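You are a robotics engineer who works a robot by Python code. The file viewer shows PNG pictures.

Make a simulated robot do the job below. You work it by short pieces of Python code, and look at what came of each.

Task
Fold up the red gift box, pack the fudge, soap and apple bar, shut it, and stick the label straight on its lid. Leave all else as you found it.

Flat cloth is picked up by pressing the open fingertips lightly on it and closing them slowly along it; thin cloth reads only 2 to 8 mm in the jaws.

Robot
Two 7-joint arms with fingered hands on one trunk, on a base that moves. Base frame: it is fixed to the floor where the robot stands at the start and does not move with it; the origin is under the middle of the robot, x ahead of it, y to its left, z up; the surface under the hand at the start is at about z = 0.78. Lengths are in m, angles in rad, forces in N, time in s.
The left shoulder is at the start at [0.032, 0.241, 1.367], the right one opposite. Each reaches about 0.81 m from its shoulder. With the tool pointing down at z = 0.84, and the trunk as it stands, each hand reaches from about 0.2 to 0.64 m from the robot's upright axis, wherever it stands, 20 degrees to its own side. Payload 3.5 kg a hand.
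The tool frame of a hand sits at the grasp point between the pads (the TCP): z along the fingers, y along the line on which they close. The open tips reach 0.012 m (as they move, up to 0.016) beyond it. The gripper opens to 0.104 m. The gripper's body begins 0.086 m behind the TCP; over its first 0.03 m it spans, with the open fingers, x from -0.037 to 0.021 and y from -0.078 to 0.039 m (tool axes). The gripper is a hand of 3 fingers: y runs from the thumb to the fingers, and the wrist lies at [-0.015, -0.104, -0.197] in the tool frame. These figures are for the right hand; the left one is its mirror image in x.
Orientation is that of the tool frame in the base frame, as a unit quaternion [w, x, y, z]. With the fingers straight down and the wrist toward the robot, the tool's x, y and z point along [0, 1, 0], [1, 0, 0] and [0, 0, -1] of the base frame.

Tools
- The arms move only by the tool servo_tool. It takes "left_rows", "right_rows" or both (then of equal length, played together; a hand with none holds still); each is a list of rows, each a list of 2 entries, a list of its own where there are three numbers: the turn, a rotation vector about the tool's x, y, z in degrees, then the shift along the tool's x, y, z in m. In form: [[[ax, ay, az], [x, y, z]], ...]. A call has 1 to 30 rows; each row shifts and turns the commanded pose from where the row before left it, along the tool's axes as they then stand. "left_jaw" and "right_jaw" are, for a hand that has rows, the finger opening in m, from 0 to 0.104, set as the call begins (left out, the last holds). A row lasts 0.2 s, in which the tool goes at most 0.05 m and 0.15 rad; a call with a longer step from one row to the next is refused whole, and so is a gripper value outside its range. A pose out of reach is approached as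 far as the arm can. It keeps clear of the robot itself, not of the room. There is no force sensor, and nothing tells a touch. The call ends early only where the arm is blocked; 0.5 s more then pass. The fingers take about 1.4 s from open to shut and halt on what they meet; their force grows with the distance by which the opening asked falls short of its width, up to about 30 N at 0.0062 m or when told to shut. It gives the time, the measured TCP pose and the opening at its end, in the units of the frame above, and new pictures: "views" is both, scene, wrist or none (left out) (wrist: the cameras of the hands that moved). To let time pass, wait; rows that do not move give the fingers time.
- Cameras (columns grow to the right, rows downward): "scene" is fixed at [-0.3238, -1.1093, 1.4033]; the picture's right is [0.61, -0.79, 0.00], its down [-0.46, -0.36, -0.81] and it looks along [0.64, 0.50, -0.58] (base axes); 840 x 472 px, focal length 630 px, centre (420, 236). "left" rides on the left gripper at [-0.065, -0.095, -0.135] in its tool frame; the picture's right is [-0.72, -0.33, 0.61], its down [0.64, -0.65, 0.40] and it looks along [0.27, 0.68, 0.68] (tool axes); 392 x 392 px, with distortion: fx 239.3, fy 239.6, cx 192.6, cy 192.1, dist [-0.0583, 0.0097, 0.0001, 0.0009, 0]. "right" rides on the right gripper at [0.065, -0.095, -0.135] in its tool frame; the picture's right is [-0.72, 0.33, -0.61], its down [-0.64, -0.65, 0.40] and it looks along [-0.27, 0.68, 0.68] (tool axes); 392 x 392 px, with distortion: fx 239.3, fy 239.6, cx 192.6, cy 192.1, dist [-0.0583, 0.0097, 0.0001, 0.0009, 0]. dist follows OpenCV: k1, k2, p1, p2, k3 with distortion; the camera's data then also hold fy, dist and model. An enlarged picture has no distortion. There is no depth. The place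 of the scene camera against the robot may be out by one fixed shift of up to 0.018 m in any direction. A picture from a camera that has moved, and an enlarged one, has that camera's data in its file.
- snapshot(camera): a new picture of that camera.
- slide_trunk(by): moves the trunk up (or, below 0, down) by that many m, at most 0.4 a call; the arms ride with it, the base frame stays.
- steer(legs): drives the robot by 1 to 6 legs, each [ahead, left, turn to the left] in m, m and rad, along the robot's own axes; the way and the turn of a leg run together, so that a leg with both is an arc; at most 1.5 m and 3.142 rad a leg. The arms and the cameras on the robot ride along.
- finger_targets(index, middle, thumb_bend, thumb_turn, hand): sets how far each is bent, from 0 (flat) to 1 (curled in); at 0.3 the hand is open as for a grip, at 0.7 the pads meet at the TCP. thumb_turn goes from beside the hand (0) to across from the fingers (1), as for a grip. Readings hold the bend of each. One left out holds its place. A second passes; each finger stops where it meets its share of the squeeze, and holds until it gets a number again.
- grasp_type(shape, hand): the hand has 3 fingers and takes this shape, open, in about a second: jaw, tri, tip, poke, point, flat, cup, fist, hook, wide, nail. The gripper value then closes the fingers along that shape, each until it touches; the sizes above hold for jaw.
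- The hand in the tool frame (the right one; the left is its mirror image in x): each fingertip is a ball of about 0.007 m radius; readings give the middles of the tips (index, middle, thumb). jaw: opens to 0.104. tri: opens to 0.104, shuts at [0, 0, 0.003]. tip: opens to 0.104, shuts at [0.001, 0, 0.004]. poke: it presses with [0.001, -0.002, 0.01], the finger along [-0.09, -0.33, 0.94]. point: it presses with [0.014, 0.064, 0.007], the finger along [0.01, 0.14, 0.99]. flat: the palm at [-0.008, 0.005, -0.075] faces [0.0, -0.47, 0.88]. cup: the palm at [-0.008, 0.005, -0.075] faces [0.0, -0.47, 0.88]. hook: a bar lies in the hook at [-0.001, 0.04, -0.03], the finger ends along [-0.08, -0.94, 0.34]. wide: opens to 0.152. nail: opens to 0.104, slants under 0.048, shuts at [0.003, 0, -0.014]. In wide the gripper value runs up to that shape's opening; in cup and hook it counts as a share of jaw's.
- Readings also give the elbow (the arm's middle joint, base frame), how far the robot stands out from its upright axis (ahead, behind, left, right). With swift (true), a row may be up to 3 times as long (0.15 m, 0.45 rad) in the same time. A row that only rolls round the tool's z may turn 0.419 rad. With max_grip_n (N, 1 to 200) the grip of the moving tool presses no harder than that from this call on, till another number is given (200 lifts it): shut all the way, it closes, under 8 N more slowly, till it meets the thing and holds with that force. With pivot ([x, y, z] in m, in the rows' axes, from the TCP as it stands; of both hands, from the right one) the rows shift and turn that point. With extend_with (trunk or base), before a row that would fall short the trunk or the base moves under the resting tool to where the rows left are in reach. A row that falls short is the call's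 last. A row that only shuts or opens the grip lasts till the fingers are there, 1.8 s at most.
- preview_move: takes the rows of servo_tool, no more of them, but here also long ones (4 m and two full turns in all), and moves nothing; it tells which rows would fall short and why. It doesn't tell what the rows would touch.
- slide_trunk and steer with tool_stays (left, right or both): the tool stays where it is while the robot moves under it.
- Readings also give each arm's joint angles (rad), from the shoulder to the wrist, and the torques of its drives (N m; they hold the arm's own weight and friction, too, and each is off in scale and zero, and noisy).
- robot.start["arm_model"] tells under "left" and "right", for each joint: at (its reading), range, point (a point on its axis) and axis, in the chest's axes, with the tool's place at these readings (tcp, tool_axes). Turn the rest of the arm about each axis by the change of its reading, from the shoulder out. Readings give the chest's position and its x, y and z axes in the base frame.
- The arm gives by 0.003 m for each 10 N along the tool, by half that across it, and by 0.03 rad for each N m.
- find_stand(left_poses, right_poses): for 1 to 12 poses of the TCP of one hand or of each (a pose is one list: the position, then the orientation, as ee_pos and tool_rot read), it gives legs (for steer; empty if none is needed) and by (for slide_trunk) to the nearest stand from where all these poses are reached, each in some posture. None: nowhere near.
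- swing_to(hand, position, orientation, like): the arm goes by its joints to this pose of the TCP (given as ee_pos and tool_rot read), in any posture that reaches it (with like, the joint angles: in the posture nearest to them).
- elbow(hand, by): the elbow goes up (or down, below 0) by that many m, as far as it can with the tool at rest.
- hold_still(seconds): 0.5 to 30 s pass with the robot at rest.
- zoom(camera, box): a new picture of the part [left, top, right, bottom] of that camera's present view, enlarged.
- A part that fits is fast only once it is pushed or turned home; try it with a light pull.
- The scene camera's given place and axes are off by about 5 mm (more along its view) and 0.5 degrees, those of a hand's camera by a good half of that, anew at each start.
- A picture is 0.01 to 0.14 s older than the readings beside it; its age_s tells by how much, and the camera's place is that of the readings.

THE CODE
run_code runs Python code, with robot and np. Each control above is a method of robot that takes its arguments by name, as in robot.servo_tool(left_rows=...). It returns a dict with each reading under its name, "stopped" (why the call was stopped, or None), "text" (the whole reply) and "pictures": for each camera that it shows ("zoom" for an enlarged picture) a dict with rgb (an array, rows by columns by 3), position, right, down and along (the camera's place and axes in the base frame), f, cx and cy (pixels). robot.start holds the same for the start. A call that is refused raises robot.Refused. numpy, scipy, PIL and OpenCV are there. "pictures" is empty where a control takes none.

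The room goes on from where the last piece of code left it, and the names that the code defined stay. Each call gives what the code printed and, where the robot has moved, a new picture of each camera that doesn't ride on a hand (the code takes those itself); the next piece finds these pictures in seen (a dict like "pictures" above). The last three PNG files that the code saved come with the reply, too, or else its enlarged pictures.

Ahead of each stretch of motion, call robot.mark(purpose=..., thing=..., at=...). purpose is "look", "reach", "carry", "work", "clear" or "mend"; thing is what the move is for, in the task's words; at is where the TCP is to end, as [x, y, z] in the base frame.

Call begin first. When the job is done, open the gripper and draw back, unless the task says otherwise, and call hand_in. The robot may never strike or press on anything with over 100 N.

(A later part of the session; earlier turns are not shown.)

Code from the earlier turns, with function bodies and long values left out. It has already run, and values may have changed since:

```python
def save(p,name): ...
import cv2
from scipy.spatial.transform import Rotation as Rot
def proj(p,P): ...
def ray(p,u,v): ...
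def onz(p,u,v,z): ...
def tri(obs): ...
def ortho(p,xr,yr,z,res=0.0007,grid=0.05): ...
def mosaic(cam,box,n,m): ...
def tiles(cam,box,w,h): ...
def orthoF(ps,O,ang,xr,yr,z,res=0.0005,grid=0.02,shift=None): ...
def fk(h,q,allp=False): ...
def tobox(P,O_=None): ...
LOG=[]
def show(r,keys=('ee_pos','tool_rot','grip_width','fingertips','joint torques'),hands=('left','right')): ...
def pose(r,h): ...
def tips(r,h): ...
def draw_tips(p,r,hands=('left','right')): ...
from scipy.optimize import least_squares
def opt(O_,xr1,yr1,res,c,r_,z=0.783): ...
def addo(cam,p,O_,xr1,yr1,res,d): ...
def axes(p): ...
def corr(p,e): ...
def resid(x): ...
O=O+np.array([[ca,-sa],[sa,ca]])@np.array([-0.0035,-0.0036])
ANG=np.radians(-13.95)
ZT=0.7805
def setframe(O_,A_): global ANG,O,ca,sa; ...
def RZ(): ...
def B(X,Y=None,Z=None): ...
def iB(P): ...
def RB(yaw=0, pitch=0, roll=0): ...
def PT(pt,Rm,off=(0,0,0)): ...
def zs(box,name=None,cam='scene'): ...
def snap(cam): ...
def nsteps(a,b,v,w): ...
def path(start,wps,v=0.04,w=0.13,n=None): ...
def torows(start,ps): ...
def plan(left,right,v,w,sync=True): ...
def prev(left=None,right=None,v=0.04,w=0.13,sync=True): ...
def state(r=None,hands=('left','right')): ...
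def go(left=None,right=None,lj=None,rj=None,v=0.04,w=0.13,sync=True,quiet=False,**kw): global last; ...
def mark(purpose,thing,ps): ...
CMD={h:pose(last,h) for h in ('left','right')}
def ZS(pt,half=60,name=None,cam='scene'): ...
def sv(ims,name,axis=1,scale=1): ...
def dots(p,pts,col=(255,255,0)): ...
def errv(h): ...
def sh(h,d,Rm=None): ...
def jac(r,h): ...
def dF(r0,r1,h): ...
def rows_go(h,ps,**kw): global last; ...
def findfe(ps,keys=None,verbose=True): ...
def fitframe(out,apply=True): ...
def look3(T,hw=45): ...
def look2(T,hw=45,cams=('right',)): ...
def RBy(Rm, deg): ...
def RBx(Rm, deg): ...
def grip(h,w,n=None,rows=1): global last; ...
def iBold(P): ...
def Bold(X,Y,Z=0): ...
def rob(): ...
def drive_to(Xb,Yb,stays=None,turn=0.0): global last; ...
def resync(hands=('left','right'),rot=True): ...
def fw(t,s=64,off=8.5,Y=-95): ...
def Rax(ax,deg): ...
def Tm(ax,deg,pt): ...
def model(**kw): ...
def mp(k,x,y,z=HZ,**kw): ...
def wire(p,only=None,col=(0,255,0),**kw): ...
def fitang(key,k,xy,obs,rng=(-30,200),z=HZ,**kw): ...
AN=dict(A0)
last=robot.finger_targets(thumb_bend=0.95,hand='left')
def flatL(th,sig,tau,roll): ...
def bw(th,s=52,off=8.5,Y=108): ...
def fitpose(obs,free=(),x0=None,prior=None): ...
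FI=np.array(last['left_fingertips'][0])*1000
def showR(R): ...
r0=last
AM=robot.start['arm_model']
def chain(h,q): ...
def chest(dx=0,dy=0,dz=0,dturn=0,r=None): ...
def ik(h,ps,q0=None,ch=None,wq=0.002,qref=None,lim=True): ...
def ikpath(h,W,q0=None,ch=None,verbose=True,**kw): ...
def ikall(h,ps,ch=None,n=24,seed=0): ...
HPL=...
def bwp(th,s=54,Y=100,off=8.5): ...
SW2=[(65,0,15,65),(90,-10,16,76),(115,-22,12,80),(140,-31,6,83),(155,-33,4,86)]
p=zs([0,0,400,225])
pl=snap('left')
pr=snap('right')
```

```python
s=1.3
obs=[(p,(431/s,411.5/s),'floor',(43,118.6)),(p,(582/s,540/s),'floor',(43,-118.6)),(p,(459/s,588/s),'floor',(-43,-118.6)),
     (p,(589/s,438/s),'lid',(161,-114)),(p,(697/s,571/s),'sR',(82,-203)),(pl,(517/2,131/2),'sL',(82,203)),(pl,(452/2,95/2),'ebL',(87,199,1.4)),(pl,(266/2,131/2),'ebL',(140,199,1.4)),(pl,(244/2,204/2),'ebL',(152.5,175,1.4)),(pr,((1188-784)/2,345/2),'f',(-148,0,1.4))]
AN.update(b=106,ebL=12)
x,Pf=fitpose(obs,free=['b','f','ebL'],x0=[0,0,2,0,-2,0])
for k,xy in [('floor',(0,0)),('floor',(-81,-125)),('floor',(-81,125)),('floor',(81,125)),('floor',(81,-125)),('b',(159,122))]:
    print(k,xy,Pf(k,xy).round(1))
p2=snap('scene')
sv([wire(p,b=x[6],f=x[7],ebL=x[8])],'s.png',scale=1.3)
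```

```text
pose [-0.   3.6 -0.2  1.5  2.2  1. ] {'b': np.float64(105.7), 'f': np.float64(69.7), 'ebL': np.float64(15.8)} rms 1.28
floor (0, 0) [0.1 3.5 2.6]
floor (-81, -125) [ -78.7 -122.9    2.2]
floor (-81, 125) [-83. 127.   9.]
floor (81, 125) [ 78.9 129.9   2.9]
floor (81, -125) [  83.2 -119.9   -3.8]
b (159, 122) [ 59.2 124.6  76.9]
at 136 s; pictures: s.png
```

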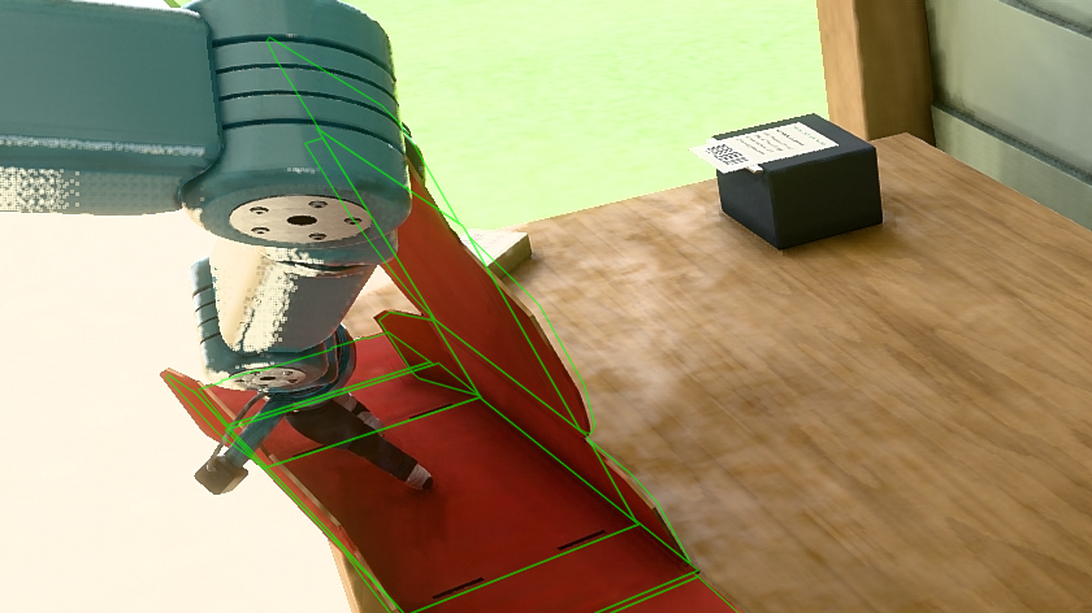

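```python
go(left=[bwp(135,s=57),bwp(147,s=60)],v=0.008,w=0.1)
state(hands=('right',))
print(dF(r0,last,'right'),dF(r0,last,'left'))
p=zs([0,0,400,225]); pl=snap('left'); pr=snap('right')
sv([wire(p,b=128,lid=-8,only=['b','lid','floor','ebR','lR'])],'s.png',scale=1.3); sv([pl['rgb'],pr['rgb']],'h.png',scale=2)
```

```text
t 137.1 stopped None
  left tcp [121.1 144.6  77.7] err [2.7 0.7 4.4] rot err [ 0.7  0.2 -0.5] w 0.0537 elbow [-224.  394.  205.]
    tips box [[49.7, 97.7, 46.6], [42.7, 77.6, 59.3], [59.6, 165.8, 43.6]] tool [[-9.3, 89.0, -16.2], [11.1, 103.0, -15.6], [-45.3, 37.3, -44.1]]
    q [0.599, 0.55, -0.487, 1.4, 1.604, -1.105, -2.793] tau [5.49, 3.72, 0.27, 3.47, 0.77, -1.88, 0.12]
t 137.1 stopped None
  right tcp [-20.6  51.5  13.1] err [-2.8  2.6  5.1] rot err [-0.7  0.   0. ] w 0.0597 elbow [-106. -286.  361.]
    tips box [[-26.1, 87.5, 9.9], [-11.2, 89.1, 17.2], [-13.2, 13.0, 10.3]] tool [[5.3, 36.0, 3.0], [-11.3, 37.0, 4.2], [-3.9, -39.0, 2.9]]
    q [1.517, 0.236, -2.238, 1.749, -0.023, -0.445, 0.876] tau [8.17, -0.85, 0.69, -0.25, 0.5, -0.36, 0.15]
[-4.2 -3.4 15.3] [ 7.4 -0.1  4. ]
at 137 s; pictures: scene, s.png, h.png
```

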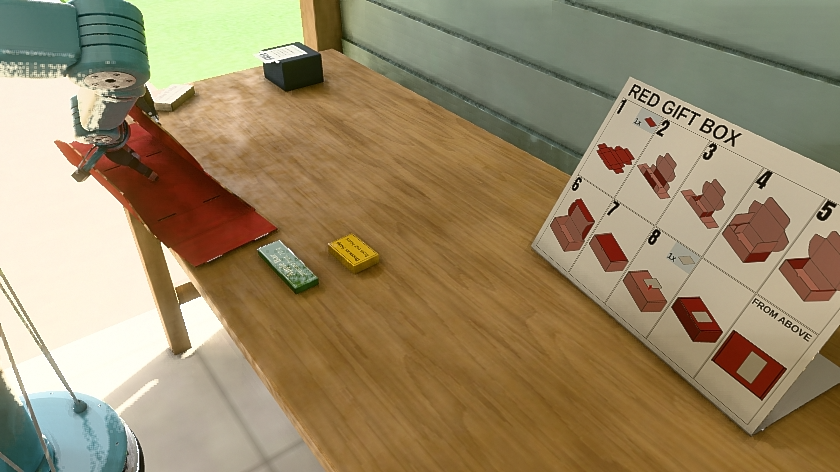

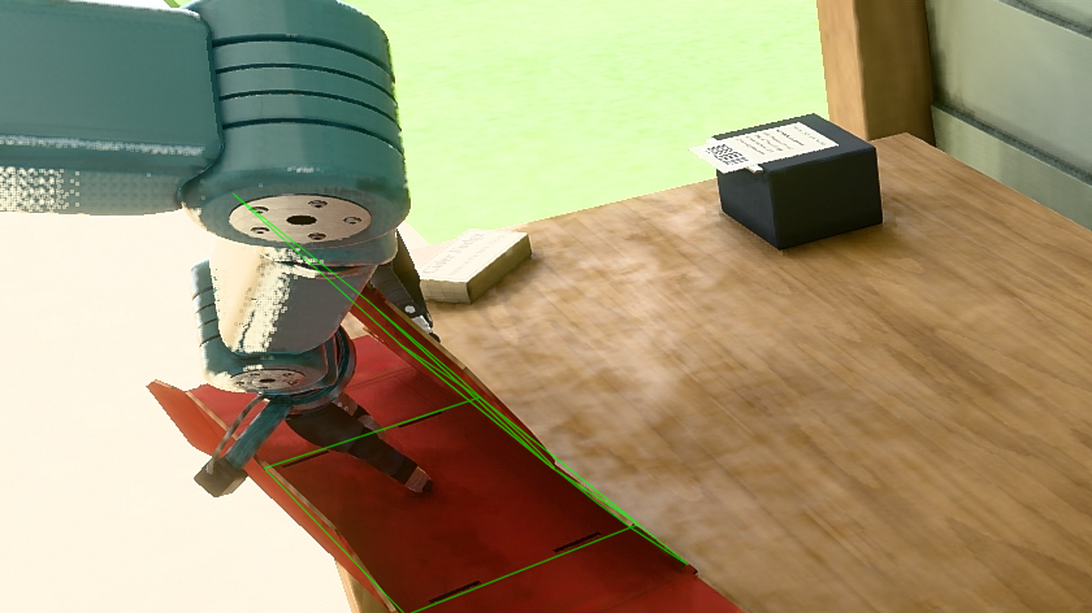

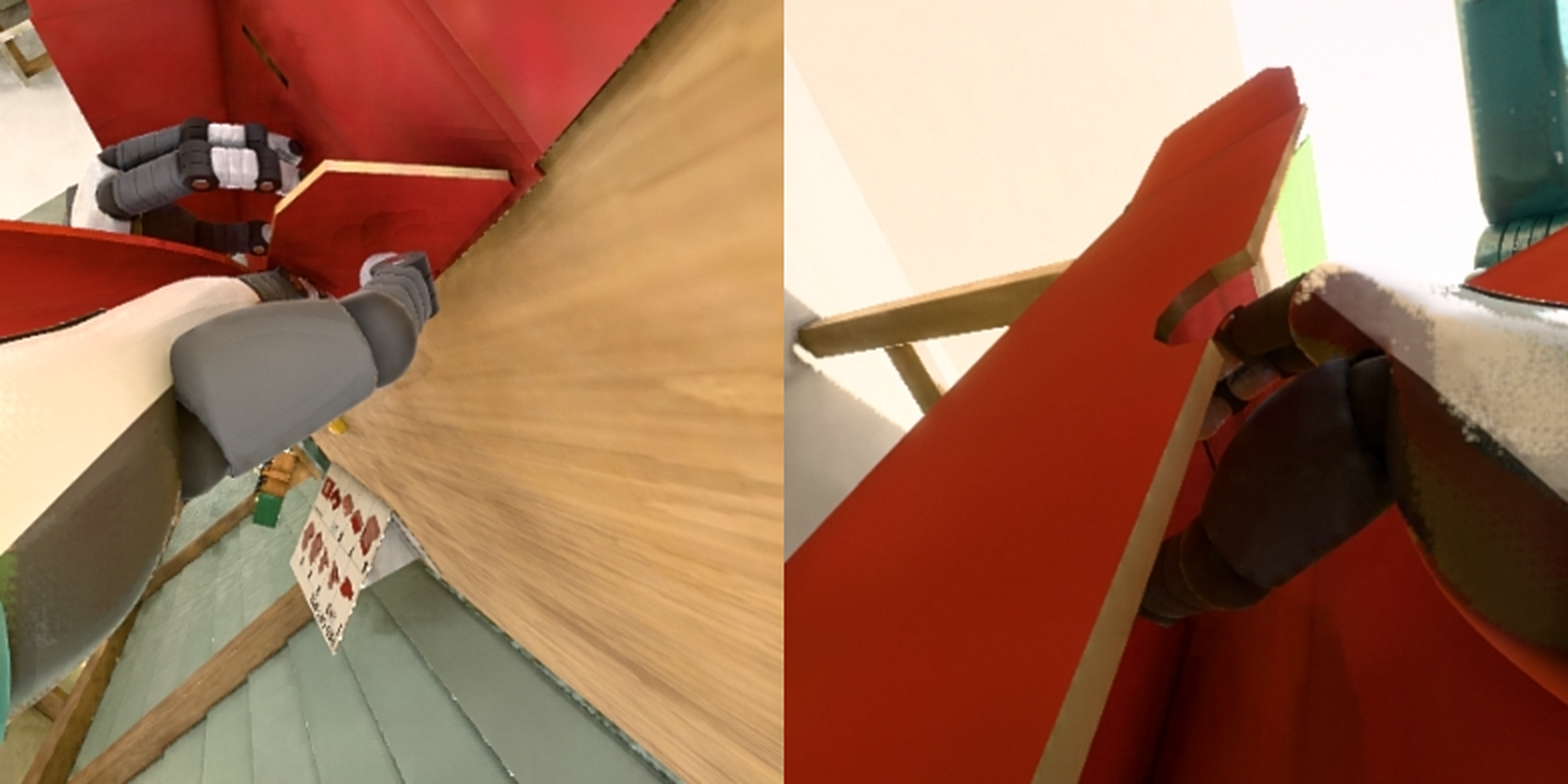

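```python
def wang(r):
    t=iB(tips(r,'left'))[0]; d=np.array([t[0]-79,t[2]-1.4]); return round(np.degrees(np.arctan2(d[1],d[0])+np.arcsin(8.5/np.linalg.norm(d))),1)
print(wang(last))
go(left=[bwp(155,s=61)],v=0.005,w=0.1)
print(wang(last),dF(r0,last,'left'))
for i in range(2):
    last=robot.hold_still(seconds=1.5); LOG.append(last)
    print(last['t'],wang(last),(np.array(last['left_fingertips'])*1000).round(1).tolist(),(iB(pose(last,'left')[0])-iB(CMD['left'][0])).round(1),dF(r0,last,'left'))
p=zs([0,0,400,225]); pl=snap('left'); pr=snap('right')
sv([wire(p,b=137,lid=-14,only=['b','lid','floor','ebR','lR'])],'s.png',scale=1.3); sv([pl['rgb'],pr['rgb']],'h.png',scale=2)
```

```text
132.0
t 138.0 stopped None
  left tcp [113.9 147.2  78.2] err [4.4 2.  6.1] rot err [ 0.8  0.2 -0.6] w 0.0541 elbow [-237.  401.  205.]
    tips box [[45.9, 99.2, 45.2], [39.0, 77.4, 54.7], [53.4, 167.5, 41.8]] tool [[-7.1, 87.7, -17.0], [12.0, 103.3, -14.9], [-45.3, 37.3, -44.1]]
    q [0.541, 0.579, -0.483, 1.501, 1.545, -1.035, -2.747] tau [3.26, 3.06, -1.37, 2.89, 0.43, -2.37, 0.1]
136.0 [7.2 1.5 8.3]
139.5 136.1 [[-7.1, 87.7, -17.0], [12.0, 103.3, -14.9], [-45.3, 37.3, -44.1]] [4.4 1.9 6.1] [6.6 2.8 8.4]
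141.0 136.1 [[-7.1, 87.7, -17.0], [12.0, 103.3, -14.9], [-45.3, 37.3, -44.1]] [4.3 1.9 6.1] [6.5 2.7 8.6]
at 141 s; pictures: scene, s.png, h.png
```

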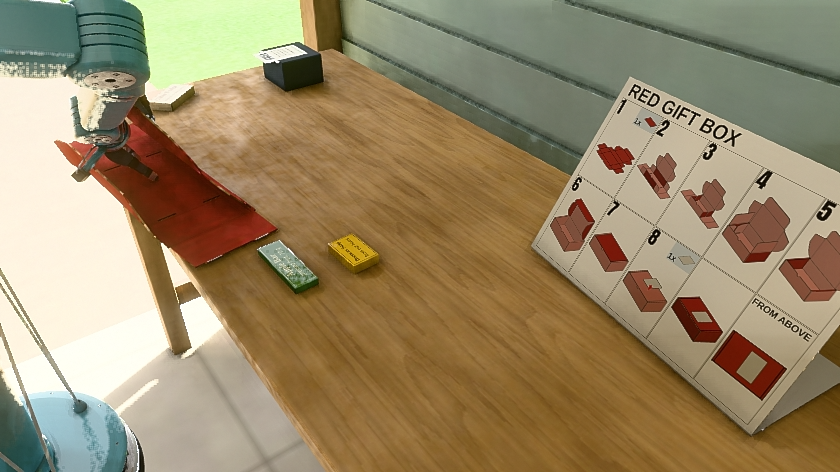

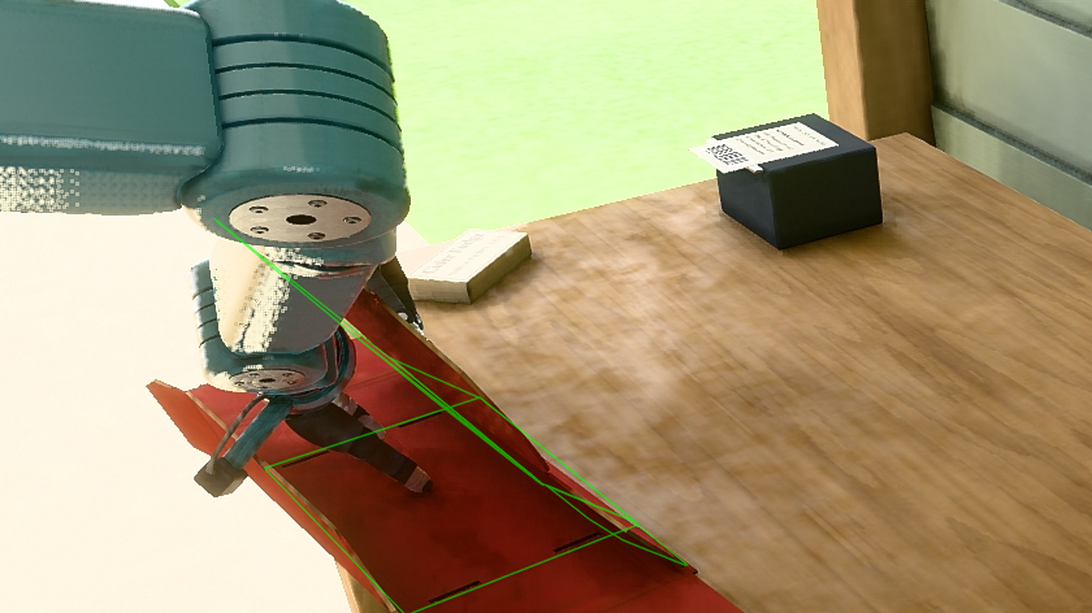

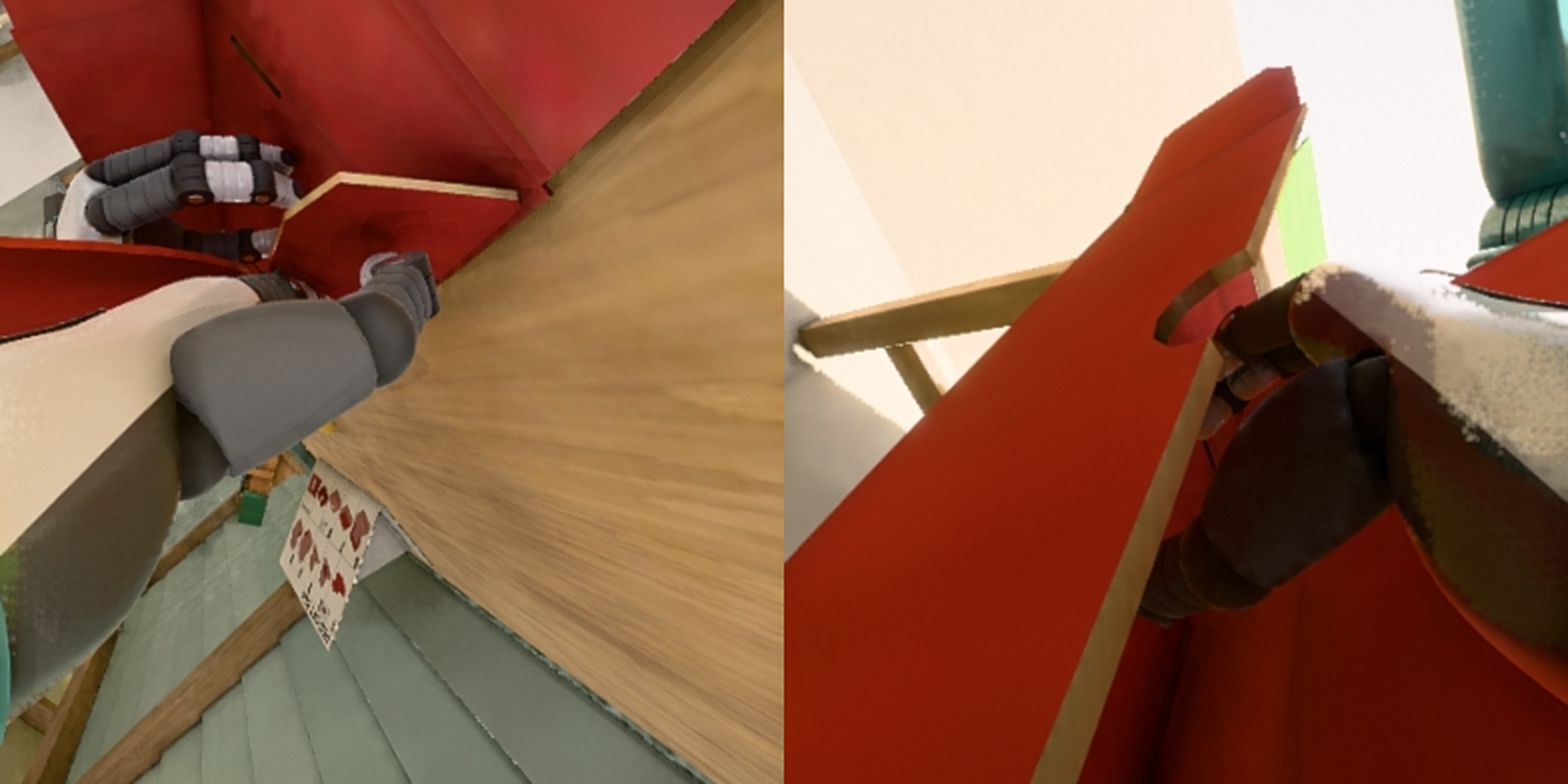

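```python
FM=(10.6,105.5,-19.7)
Re=flatL(65,0,12,68)
def earP(which,phi,beta,s=48,r=55,off=8.5):
    # which: 'bL','fL','bR','fR'
    sx=1 if which[0]=='b' else -1; sy=1 if which[1]=='L' else -1
    b=np.radians(beta); ph=np.radians(phi)
    a=np.array([sx*np.cos(b),0,np.sin(b)]); nin=np.array([-sx*np.sin(b),0,np.cos(b)]); ey=np.array([0,sy,0.])
    e=np.cos(ph)*ey+np.sin(ph)*nin; o=np.sin(ph)*ey-np.cos(ph)*nin
    return np.array([sx*81,sy*122,1.4])+s*a+r*e+off*o
Lw=[bwp(130,s=56),bwp(105),bwp(80),PT(bw(60,s=56,Y=125),Re,FM),PT(earP('bL',-8,60,s=54,r=50),Re,FM)]
for q_ in Lw[-2:]: print({k:np.round(iB(q_[0]+q_[1]@(np.array(v)/1000))).astype(int).tolist() for k,v in HPL.items()})
prev(left=Lw,v=0.018,w=0.12)
mark('reach','left back ear of the red gift box',Lw[-1])
go(left=Lw,v=0.018,w=0.12)
state(hands=('right',))
p=zs([0,0,400,225]); pl=snap('left'); pr=snap('right')
sv([wire(p,b=65,lid=-5,only=['b','lid','floor','ebR','lR'])],'s.png',scale=1.3); sv([pl['rgb'],pr['rgb']],'h.png',scale=2)
```

```text
{'idx': [109, 141, 27], 'mid': [116, 125, 46], 'ik': [117, 217, 42], 'mk': [125, 209, 62], 'th': [102, 207, 5], 'thb': [113, 269, 30], 'cam': [106, 367, 22]}
{'idx': [114, 186, 22], 'mid': [121, 170, 40], 'ik': [122, 262, 36], 'mk': [130, 254, 56], 'th': [107, 253, 0], 'thb': [118, 314, 24], 'cam': [111, 412, 17]}
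10 rows: left hand would fall short: row 7, 8, 9, 10 (row 7: joint 7 at its end (1 is at the shoulder); short by 0.013 m and 0.017 rad; the last pose is in reach with the trunk moved by -0.1 m; with extend_with the robot looks for a place from which the rows are in reach)
left fingertips at the last pose, as now bent (base frame): [[0.362, 0.074, 0.803], [0.359, 0.056, 0.82], [0.366, 0.139, 0.779]]
!! t: 143.2
left_ee_pos: [0.4173, 0.0648, 0.8167]
left_tool_rot: [0.196, 0.786, -0.308, 0.499]
left_grip_width: 0.0552
left_shape: fingers
left_bend: [0.0, 0.01, 0.96, 0.23]
left_fingertips: [[-0.0115, 0.0962, -0.0243], [0.0112, 0.1028, -0.0154], [-0.0453, 0.0373, -0.0441]]
left_joint angles: [0.778, 0.288, -0.093, 0.684, 1.557, -1.318, -3.009]
left_joint torques: [12.9, 3.46, 1.59, 3.74, 1.03, -0.23, 0.08]
left_elbow: [0.0937, 0.266, 1.0016]
left hand out of reach, approached as far as the arm can: row 7 (row 7: joint 7 at its end (1 is at the shoulder); short by 0.013 m and 0.017 rad)
right_ee_pos: [0.1922, -0.0328, 0.7937]
right_tool_rot: [0.26, 0.065, 0.963, 0.012]
right_grip_width: 0.0599
right_shape: jaw
right_bend: [0.48, 0.47, 0.46, 1.0]
right_fingertips: [[0.0053, 0.036, 0.003], [-0.0113, 0.037, 0.0042], [-0.0039, -0.039, 0.0029]]
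right_joint angles: [1.518, 0.234, -2.239, 1.749, -0.023, -0.447, 0.876]
right_joint torques: [7.56, -0.2, 0.89, 0.26, 0.42, -0.24, 0.17]
right_elbow: [0.0455, -0.3483, 1.1414]
left joints allow a turn about the tool's z of: [0.0, -2.269]
trunk travel left (down, up): [-0.308, 0.446]
robot x, y, heading: [-0.2296, 0.0125, -0.236]
stands out: [0.589, 0.24, 0.431, 0.355]
chest position: [-0.1928, 0.0037, 1.2146]
chest axes: [[0.9658, -0.2297, -0.1201], [0.2314, 0.9729, 0.0004], [0.1167, -0.0281, 0.9928]]
t 143.2 stopped None
  left tcp [182.6 189.2  36.2] err [ -5.4 -63.5  15.5] rot err [ 0.1 -0.3  1.1] w 0.0552 elbow [-173.  327.  221.]
    tips box [[108.7, 122.1, 36.2], [120.2, 107.1, 53.0], [112.6, 189.1, 14.0]] tool [[-11.5, 96.2, -24.3], [11.2, 102.8, -15.4], [-45.3, 37.3, -44.1]]
    q [0.778, 0.288, -0.093, 0.684, 1.557, -1.318, -3.009] tau [12.9, 3.46, 1.59, 3.74, 1.03, -0.23, 0.08]
t 143.2 stopped None
  right tcp [-20.5  51.6  13.2] err [-2.7  2.6  5.2] rot err [-0.7  0.   0. ] w 0.0599 elbow [-106. -286.  361.]
    tips box [[-26.0, 87.5, 10.0], [-11.1, 89.1, 17.3], [-13.1, 13.1, 10.4]] tool [[5.3, 36.0, 3.0], [-11.3, 37.0, 4.2], [-3.9, -39.0, 2.9]]
    q [1.518, 0.234, -2.239, 1.749, -0.023, -0.447, 0.876] tau [7.56, -0.2, 0.89, 0.26, 0.42, -0.24, 0.17]
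at 143 s; pictures: scene, s.png, h.png
```

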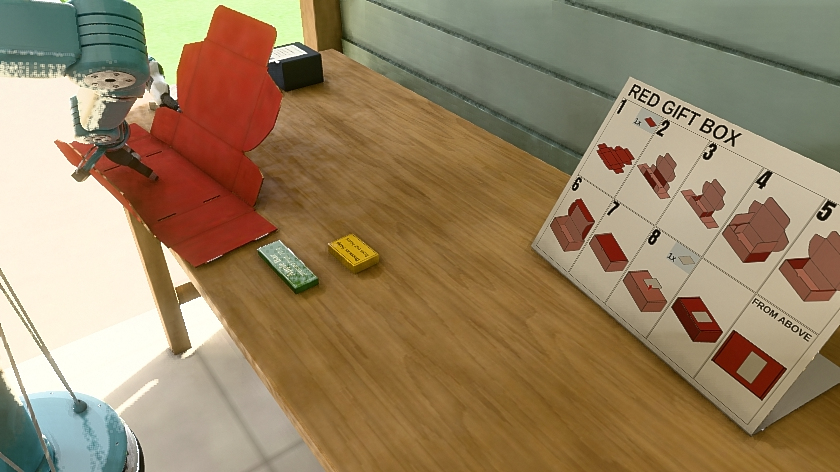

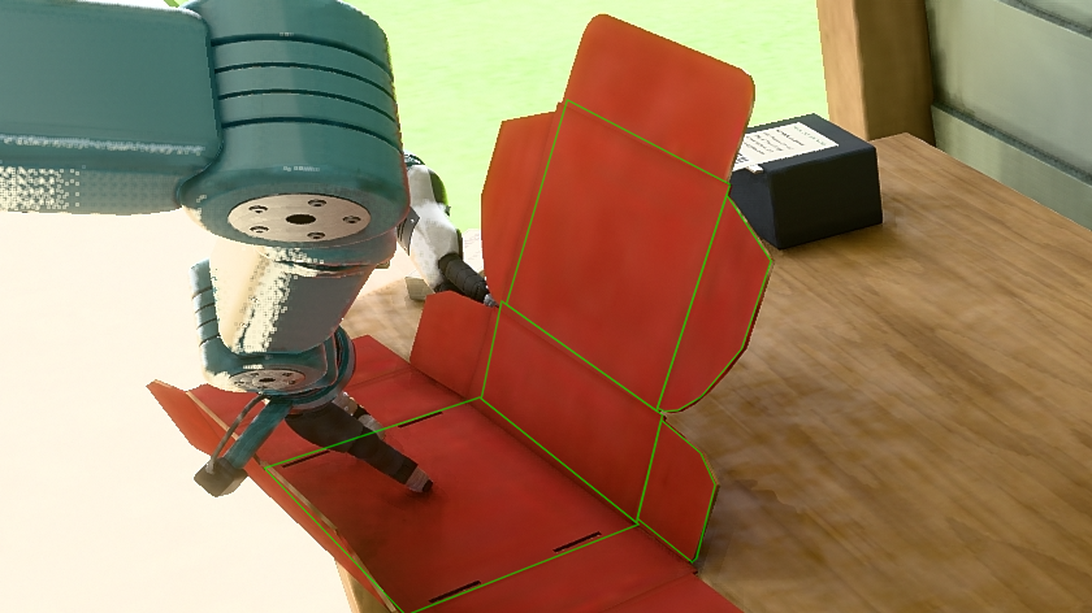

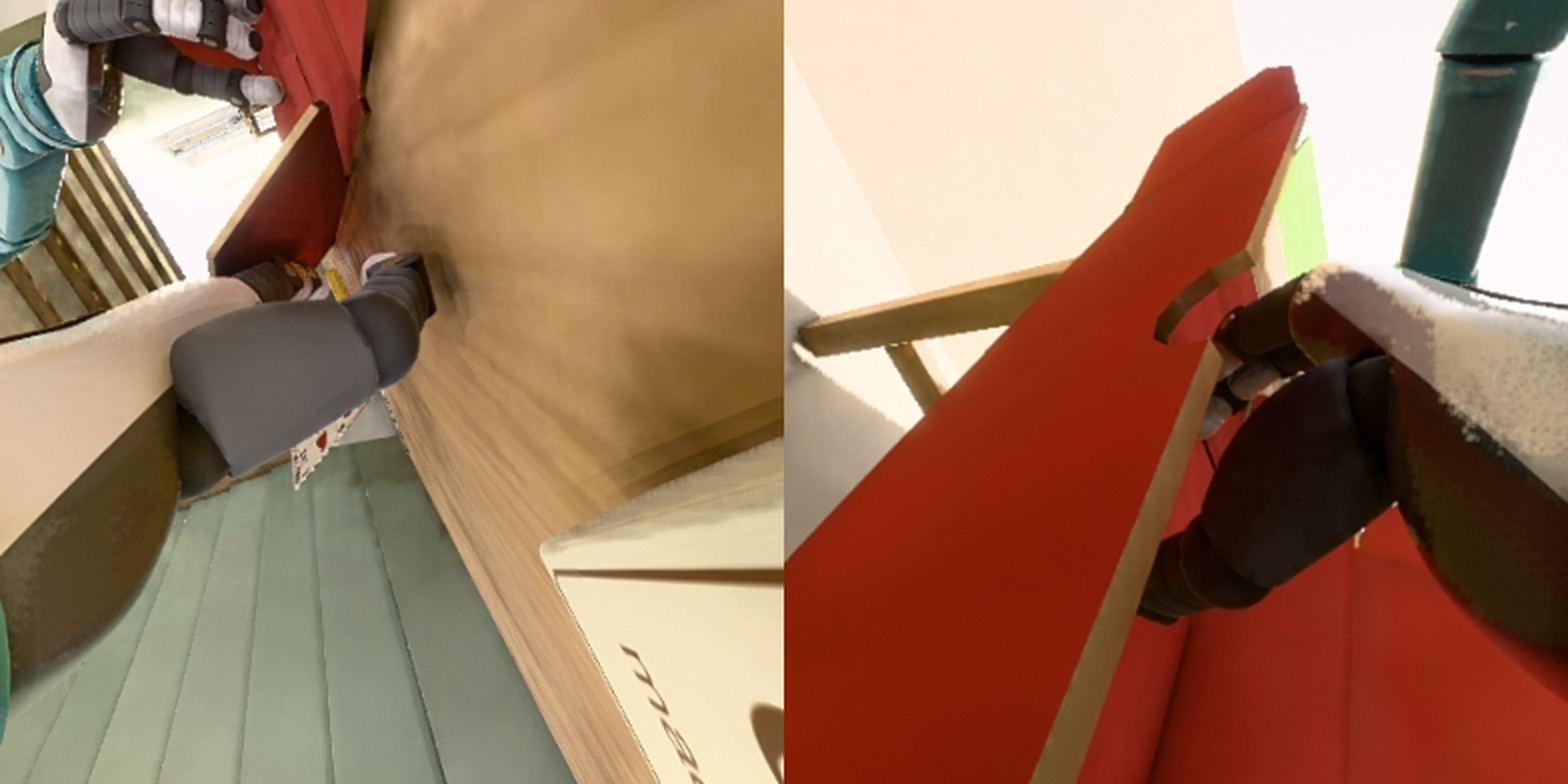

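```python
resync(('left',))
pz=zs([0,20,300,190])
pT=np.array([0.1023,-0.1242,0.9668]); RT=Rot.from_quat([0.753,0.658,0.017,0.017]).as_matrix()
def totool(u,v,x):
    d=RT.T@ray(pz,u/1.3,v/1.3); o=RT.T@(pz['position']-pT); t=(x/1000-o[0])/d[0]; return ((o+t*d)*1000).round(0)
for n,(u,v,x) in {'mid MCP':(388,158,-18),'mid PIP':(419,268,-19),'mid DIP':(402,331,-19),'idx PIP':(367,257,-2),'idx DIP':(365,316,-2),'th IP':(303,324,-9),'th MCP':(238,268,-10),'th base':(212,185,-12),'th base back':(172,185,0),'th base front':(257,200,0),'wristring':(75,115,-40),'palm front':(330,180,-25),'back':(300,115,-15),'back2':(190,78,-15),'heel':(125,170,-15)}.items():
    print(n,totool(u,v,x))
pl=snap('left'); ps_=snap('scene')
print('cam',iB(pl['position']).round(0),'fudge',[iB(Bold(x,y,28)).round(0).tolist() for x,y in [(-120,332),(-153,377),(-62,445),(-30,400)]], iB(tri([(pl,541/2,543/2),(zs([0,0,400,225]),405/1.3,279/1.3)])[0] if isinstance(tri([(pl,541/2,543/2),(zs([0,0,400,225]),405/1.3,279/1.3)]),tuple) else tri([(pl,541/2,543/2),(zs([0,0,400,225]),405/1.3,279/1.3)])))
```

```text
left cmd moved [ -6.5 -62.3  13.6]
mid MCP [-18.  40. -78.]
mid PIP [-19.  37. -29.]
mid DIP [-19.  21.  -4.]
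idx PIP [ -2.  22. -34.]
idx DIP [-2. 13. -9.]
th IP [ -9. -15. -18.]
th MCP [-10. -31. -50.]
th base [-12. -28. -87.]
th base back [  0. -40. -87.]
th base front [  0. -11. -71.]
wristring [ -40.  -71. -136.]
palm front [-25.  13. -79.]
back [ -15.   13. -104.]
back2 [ -15.  -22. -130.]
heel [ -15.  -57. -103.]
cam [103. 348.  33.] fudge [[149.0, 294.0, 28.0], [117.0, 341.0, 28.0], [210.0, 405.0, 28.0], [241.0, 359.0, 28.0]] [115.21723782 330.06785923  25.53760011]
at 143 s; pictures: scene, 756_zoom.png, 759_zoom.png, 760_zoom.png
```

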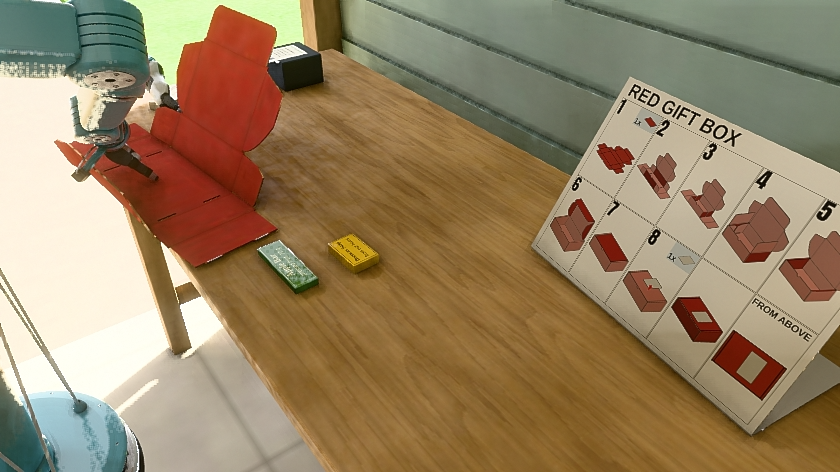

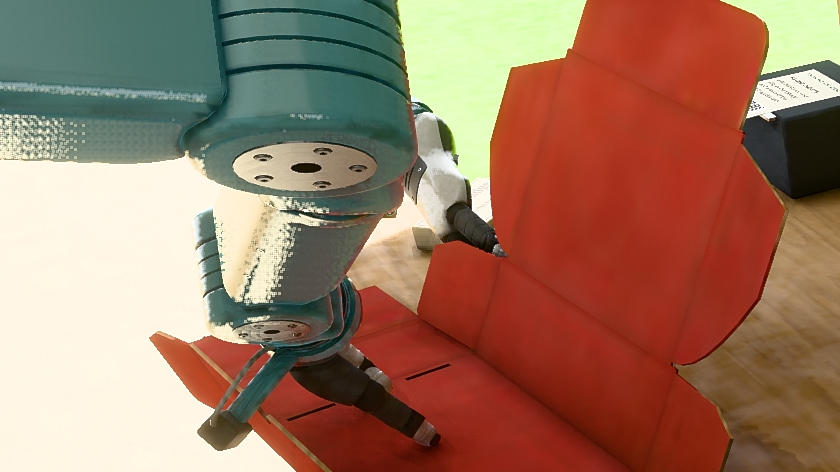

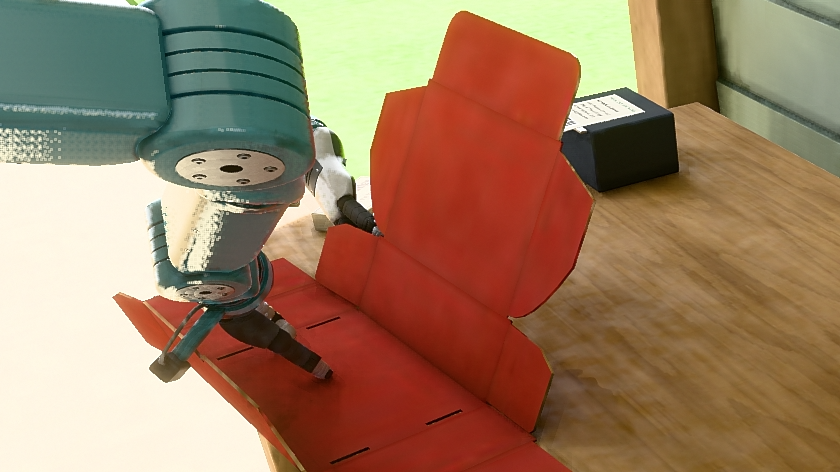

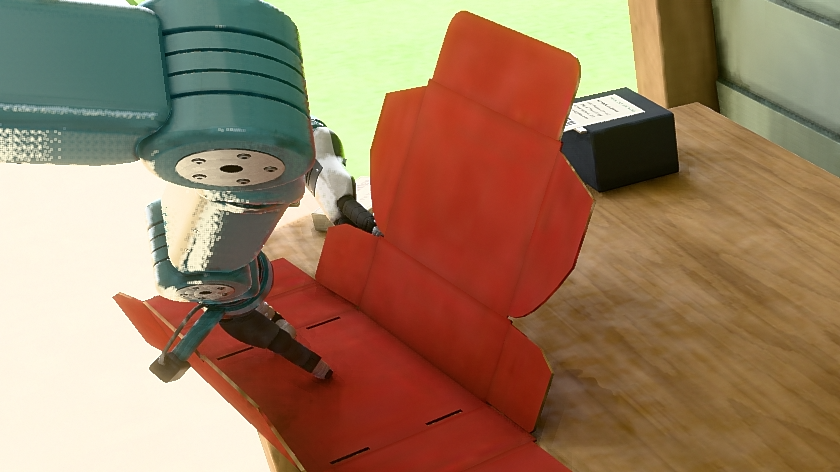

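```python
def _finger(base,L,tip,dors,k=0.8):
    base=np.array(base,float); tip=np.array(tip,float); d=tip-base; D=np.linalg.norm(d); u=d/D
    n=np.array(dors,float); n-=u*(n@u); n/=np.linalg.norm(n)
    cs=np.linspace(0,1.7,60); a=np.stack([0*cs,-cs,-cs*(1+k)],1); P=np.cumsum(np.array(L)[None,:]*np.exp(1j*a),1)
    i=int(np.argmin(np.abs(np.abs(P[:,2])-D))); z=P[i]*D/P[i,2]
    return [base]+[base+q.real*u+q.imag*n for q in z]
def jawtips(w):
    y=w*500+7; return np.array([[6,y,3.5],[-11,y,4],[0,-y-1,3]],float)
def handpts(h,T):
    # T: tips in tool mm as for the RIGHT hand layout or as read for that hand (set mirrored=False)
    sx=1 if h=='right' else -1; T=np.array(T,float)*[sx,1,1]; out=[]
    def cap(n,a,b,ra,rb,m=4):
        for t in np.linspace(0,1,m): out.append((n,(np.array(a)*(1-t)+np.array(b)*t)*[sx,1,1],ra*(1-t)+rb*t))
    for nm,base,L,tip,do,rr in (('i',(8,20,-80),(48,29,16),T[0],(0,1,-0.3),(10,9.5,8.5,7.2)),('m',(-14,32,-78),(49,30,16),T[1],(0,1,-0.3),(10,9.5,8.5,7.2)),('t',(4,-28,-87),(37,36,22),T[2],(0.3*np.sign(T[2][0]) if abs(T[2][0])>20 else 0,-1,-0.2),(15,13,9.5,7.5))):
        J=_finger(base,L,tip,do)
        for j in range(3): cap(nm+str(j+1),J[j],J[j+1],rr[j],rr[j+1],5 if j<2 else 3)
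    cap('palm',(4,14,-92),(0,-42,-118),15,21,6); cap('palm',(-17,24,-90),(-16,-42,-118),14,21,6)
    cap('wrist',(-15,-60,-143),(-15,-104,-197),34,42,4); cap('cam',(15,-75,-160),(69,-104,-144),8,9,4); cap('cam',(67,-101,-141),(70,-108,-148),19,19,2)
    return out
def jt(h,w): return jawtips(w)*([1,1,1] if h=='right' else [-1,1,1])
def curtips(h): return np.array(last[h+'_fingertips'])*1000
def handW(h,ps,T):
    H=handpts(h,T); return [n for n,_,_ in H],iB(ps[0]+np.array([p_ for _,p_,_ in H])@ps[1].T/1000),np.array([r for _,_,r in H])
def polyd(P,T,pl):
    Q=(P-T[:3,3])@T[:3,:3]; V=np.array(pl,float); A=V; Bv=np.roll(V,-1,0); d=Bv-A
    t=np.clip(((Q[:,None,:2]-A)*d).sum(2)/(d*d).sum(1),0,1); e=np.linalg.norm(Q[:,None,:2]-(A+t[...,None]*d),axis=2).min(1)
    ins=np.array([cv2.pointPolygonTest(V.astype(np.float32),(float(q[0]),float(q[1])),False)>=0 for q in Q])
    e[ins]=0; return np.hypot(e,np.maximum(np.abs(Q[:,2]-1.4)-1.4,0))
OB={}   # name:(centre base xy, heading base, half sizes mm, height)
def setob(n,corners,hh):
    C=np.array(corners); c=C.mean(0); a=C[1]-C[0]; b=C[2]-C[1]
    OB[n]=(c[:2],np.arctan2(a[1],a[0]),(np.linalg.norm(a[:2])*500,np.linalg.norm(b[:2])*500),hh)
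def obd(P,n):
    c,a,hs,hh=OB[n]; W_=B(P); d=(W_[:,:2]-c)*1000; ca,sa=np.cos(a),np.sin(a)
    q=np.stack([np.abs(d@[ca,sa])-hs[0],np.abs(d@[-sa,ca])-hs[1],P[:,2]-hh],1)
    return np.linalg.norm(np.maximum(q,0),axis=1)+np.minimum(q.max(1),0)
setob('fudge',[Bold(x,y,0) for x,y in [(-120,332),(-153,377),(-62,445),(-30,400)]],28)
setob('apple',[Bold(x,y,0) for x,y in [(-234,-415),(-192,-415),(-192,-293),(-234,-293)]],15)
setob('soap',[Bold(x,y,0) for x,y in [(-139,-433),(-91,-433),(-91,-357),(-139,-357)]],20)
setob('disp',[Bold(x,y,0) for x,y in [(143,257),(247,257),(247,360),(143,360)]],80)
# table front edge from the scene picture
ps_=snap('scene'); E0=onz(ps_,124,209,ZT); E1=onz(ps_,362,470,ZT); print('edge',iB(E0).round(0),iB(E1).round(0))
def tabd(P):
    W_=B(P); u=(E1-E0)[:2]/np.linalg.norm((E1-E0)[:2]); n=np.array([u[1],-u[0]]); n=n if n[0]<0 else -n
    a=(W_[:,:2]-E0[:2])@n*1000; z=P[:,2]; q=np.stack([a,np.maximum(z,-z-40)],1)
    return np.linalg.norm(np.maximum(q,0),axis=1)+np.minimum(q.max(1),0)
def clear(h,ps,T=None,thr=12,skip=(),other=None,**kw):
    T=curtips(h) if T is None else T; N,P,Rr=handW(h,ps,T); a=dict(AN); a.update(kw); o={}
    D={k:polyd(P,Tm_,pl) for k,(Tm_,pl) in model(**a).items()}; D.update({n:obd(P,n) for n in OB}); D['table']=tabd(P)
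    if other is not None:
        h2='left' if h=='right' else 'right'; _,P2,R2=handW(h2,other[0],curtips(h2) if other[1] is None else other[1]); D['hand']=(np.linalg.norm(P[:,None]-P2,axis=2)-R2).min(1)
    for k,d in D.items():
        if k in skip: continue
        d=d-Rr; i=int(np.argmin(d))
        if d[i]<thr: o[k]='%s %.0f'%(N[i],d[i])
    return o
def okprev(left=None,right=None,v=0.04,w=0.13,sync=True,**kw):
    P,N=plan(left,right,v,w,sync)
    if N>30:
        idx=np.unique(np.round(np.linspace(0,N-1,30)).astype(int)); P={h:[x[i] for i in idx] for h,x in P.items()}
    t=robot.preview_move(**{h+'_rows':torows(CMD[h],x) for h,x in P.items()})['text']; ok='short' not in t
    print(N,'rows:',t.split('\n')[0] if ok else t); return ok
def sgo(purpose,thing,left=None,right=None,v=0.04,w=0.13,sync=True,at=None,**kw):
    if not okprev(left,right,v,w,sync): raise RuntimeError('not in reach')
    if purpose: mark(purpose,thing,at if at is not None else (left if left is not None else right)[-1])
    return go(left=left,right=right,v=v,w=w,sync=sync,**kw)
def views(hands,name='m.png',lim=((-220,260),(-330,330),(-40,330)),sc=1.3,**kw):
    a=dict(AN); a.update(kw); ims=[]
    for (i,si),(j,sj) in (((1,-1),(0,-1)),((1,-1),(2,-1)),((0,1),(2,-1))):
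        W_=int((lim[i][1]-lim[i][0])*sc); H_=int((lim[j][1]-lim[j][0])*sc); im=np.full((H_,W_,3),255,np.uint8)
        f_=lambda P:np.stack([(P[:,i]-lim[i][0] if si>0 else lim[i][1]-P[:,i])*sc,(lim[j][1]-P[:,j])*sc],1).round().astype(int)
        for (h,ps,T),col in zip(hands,[(0,0,220),(0,150,0),(150,0,150),(0,150,150)]*3):
            N,P,Rr=handW(h,ps,curtips(h) if T is None else T)
            for uv,r in zip(f_(P),Rr): cv2.circle(im,tuple(uv.tolist()),int(r*sc),col,1,cv2.LINE_AA)
        for k,(T,pl) in model(**a).items():
            cv2.polylines(im,[f_(np.array([(T@[x,y,1.4,1])[:3] for x,y in pl]))],True,(220,0,0),1,cv2.LINE_AA)
        if j==0:
            cv2.polylines(im,[f_(iB(np.array([E0+(E0-E1)*2,E1])))],False,(120,80,0),1)
            for n,(c,an,hs,hh) in OB.items():
                u=np.array([np.cos(an),np.sin(an)]); v_=np.array([-u[1],u[0]]); cv2.polylines(im,[f_(iB(np.array([[*(c+(s1*u*hs[0]+s2*v_*hs[1])/1000),ZT] for s1,s2 in ((1,1),(1,-1),(-1,-1),(-1,1))])))],True,(0,0,0),1)
        ims.append(im)
    H_=max(x.shape[0] for x in ims); sv([np.pad(x,((0,H_-x.shape[0]),(0,4),(0,0)),constant_values=200) for x in ims],name)
AN.update(b=66,lid=-5,ebL=3,f=64,efL=-5,efR=-5)
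print(clear('left',CMD['left'])); print(clear('right',pose(last,'right')))
p=zs([0,20,300,190]); im=p['rgb'].copy()
for h in ('left','right'):
    N,P,Rr=handW(h,pose(last,h),curtips(h))
    for P_,r in zip(P,Rr):
        uv=proj(p,B(P_)); cv2.circle(im,(int(uv[0]),int(uv[1])),int(p['f']*r/1000/np.linalg.norm(B(P_)-p['position'])),(0,255,0),1)
sv([im],'s.png',scale=1.4)
```

```text
edge [-92. -42.   0.] [ -98. -746.    0.]
{'b': 'm2 -1', 'lid': 'm2 9', 'ebL': 'm1 -9', 'lL': 'm2 8', 'fudge': 'cam 4', 'table': 't3 5'}
{'floor': 'i3 0', 'table': 'i3 3'}
at 143 s; pictures: s.png
```

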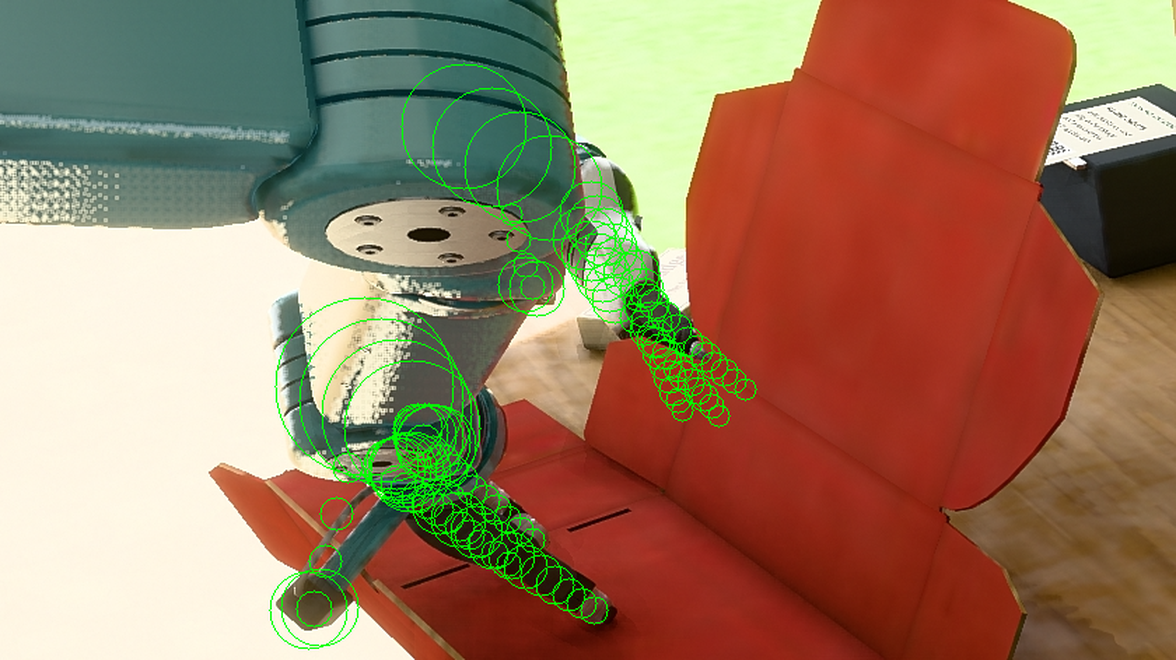

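```python
ts=tiles('scene',[90,60,420,470],280,157)
im=orthoF(ts,O,ANG,(-0.2,0.3),(-0.75,0.5),ZT,res=0.001,grid=0.05)
sv([im],'o.png',scale=1.2)
```

```text
at 143 s; pictures: o.png
```

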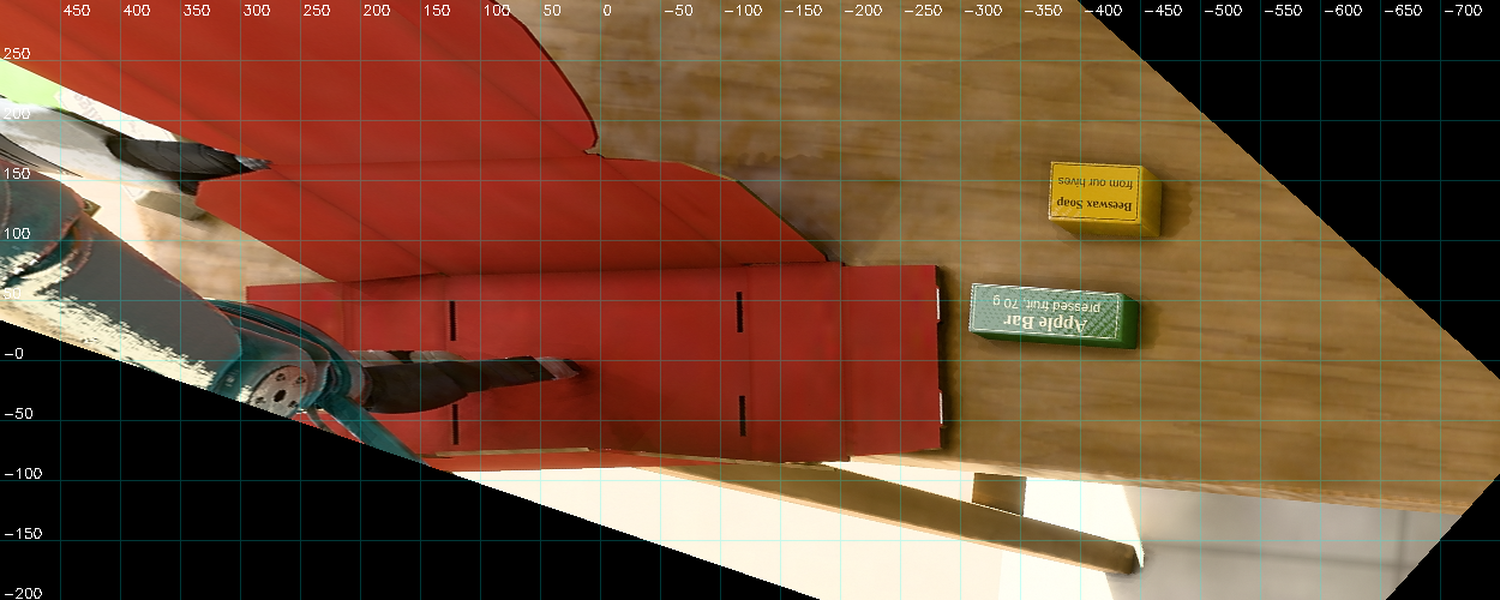

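```python
fe=findfe(tiles('scene',[100,125,290,265],140,79))
print(fe)
```

```text
{'sLB': [-11.6, -2.2], 'sLF': [-11.4, -4.4], 'sRB': [-4.6, -2.8], 'sRF': [-4.7, -5.2], 'tRB': [2.3, 0.6], 'tRF': [1.7, -1.7]}
{'sLB': (np.float64(31.414462081128747), np.float64(116.43542768959435)), 'sLF': (np.float64(-54.37307434695244), np.float64(114.19695244474212)), 'sRB': (np.float64(38.41719367588933), np.float64(-121.43774703557312)), 'sRF': (np.float64(-47.66699029126214), np.float64(-123.75553398058253)), 'tRB': (np.float64(45.305613305613306), np.float64(-285.85862785862787)), 'tRF': (np.float64(-41.27064220183486), np.float64(-288.2104357798165))}
at 143 s; pictures: 771_zoom.png, 772_zoom.png, 773_zoom.png
```

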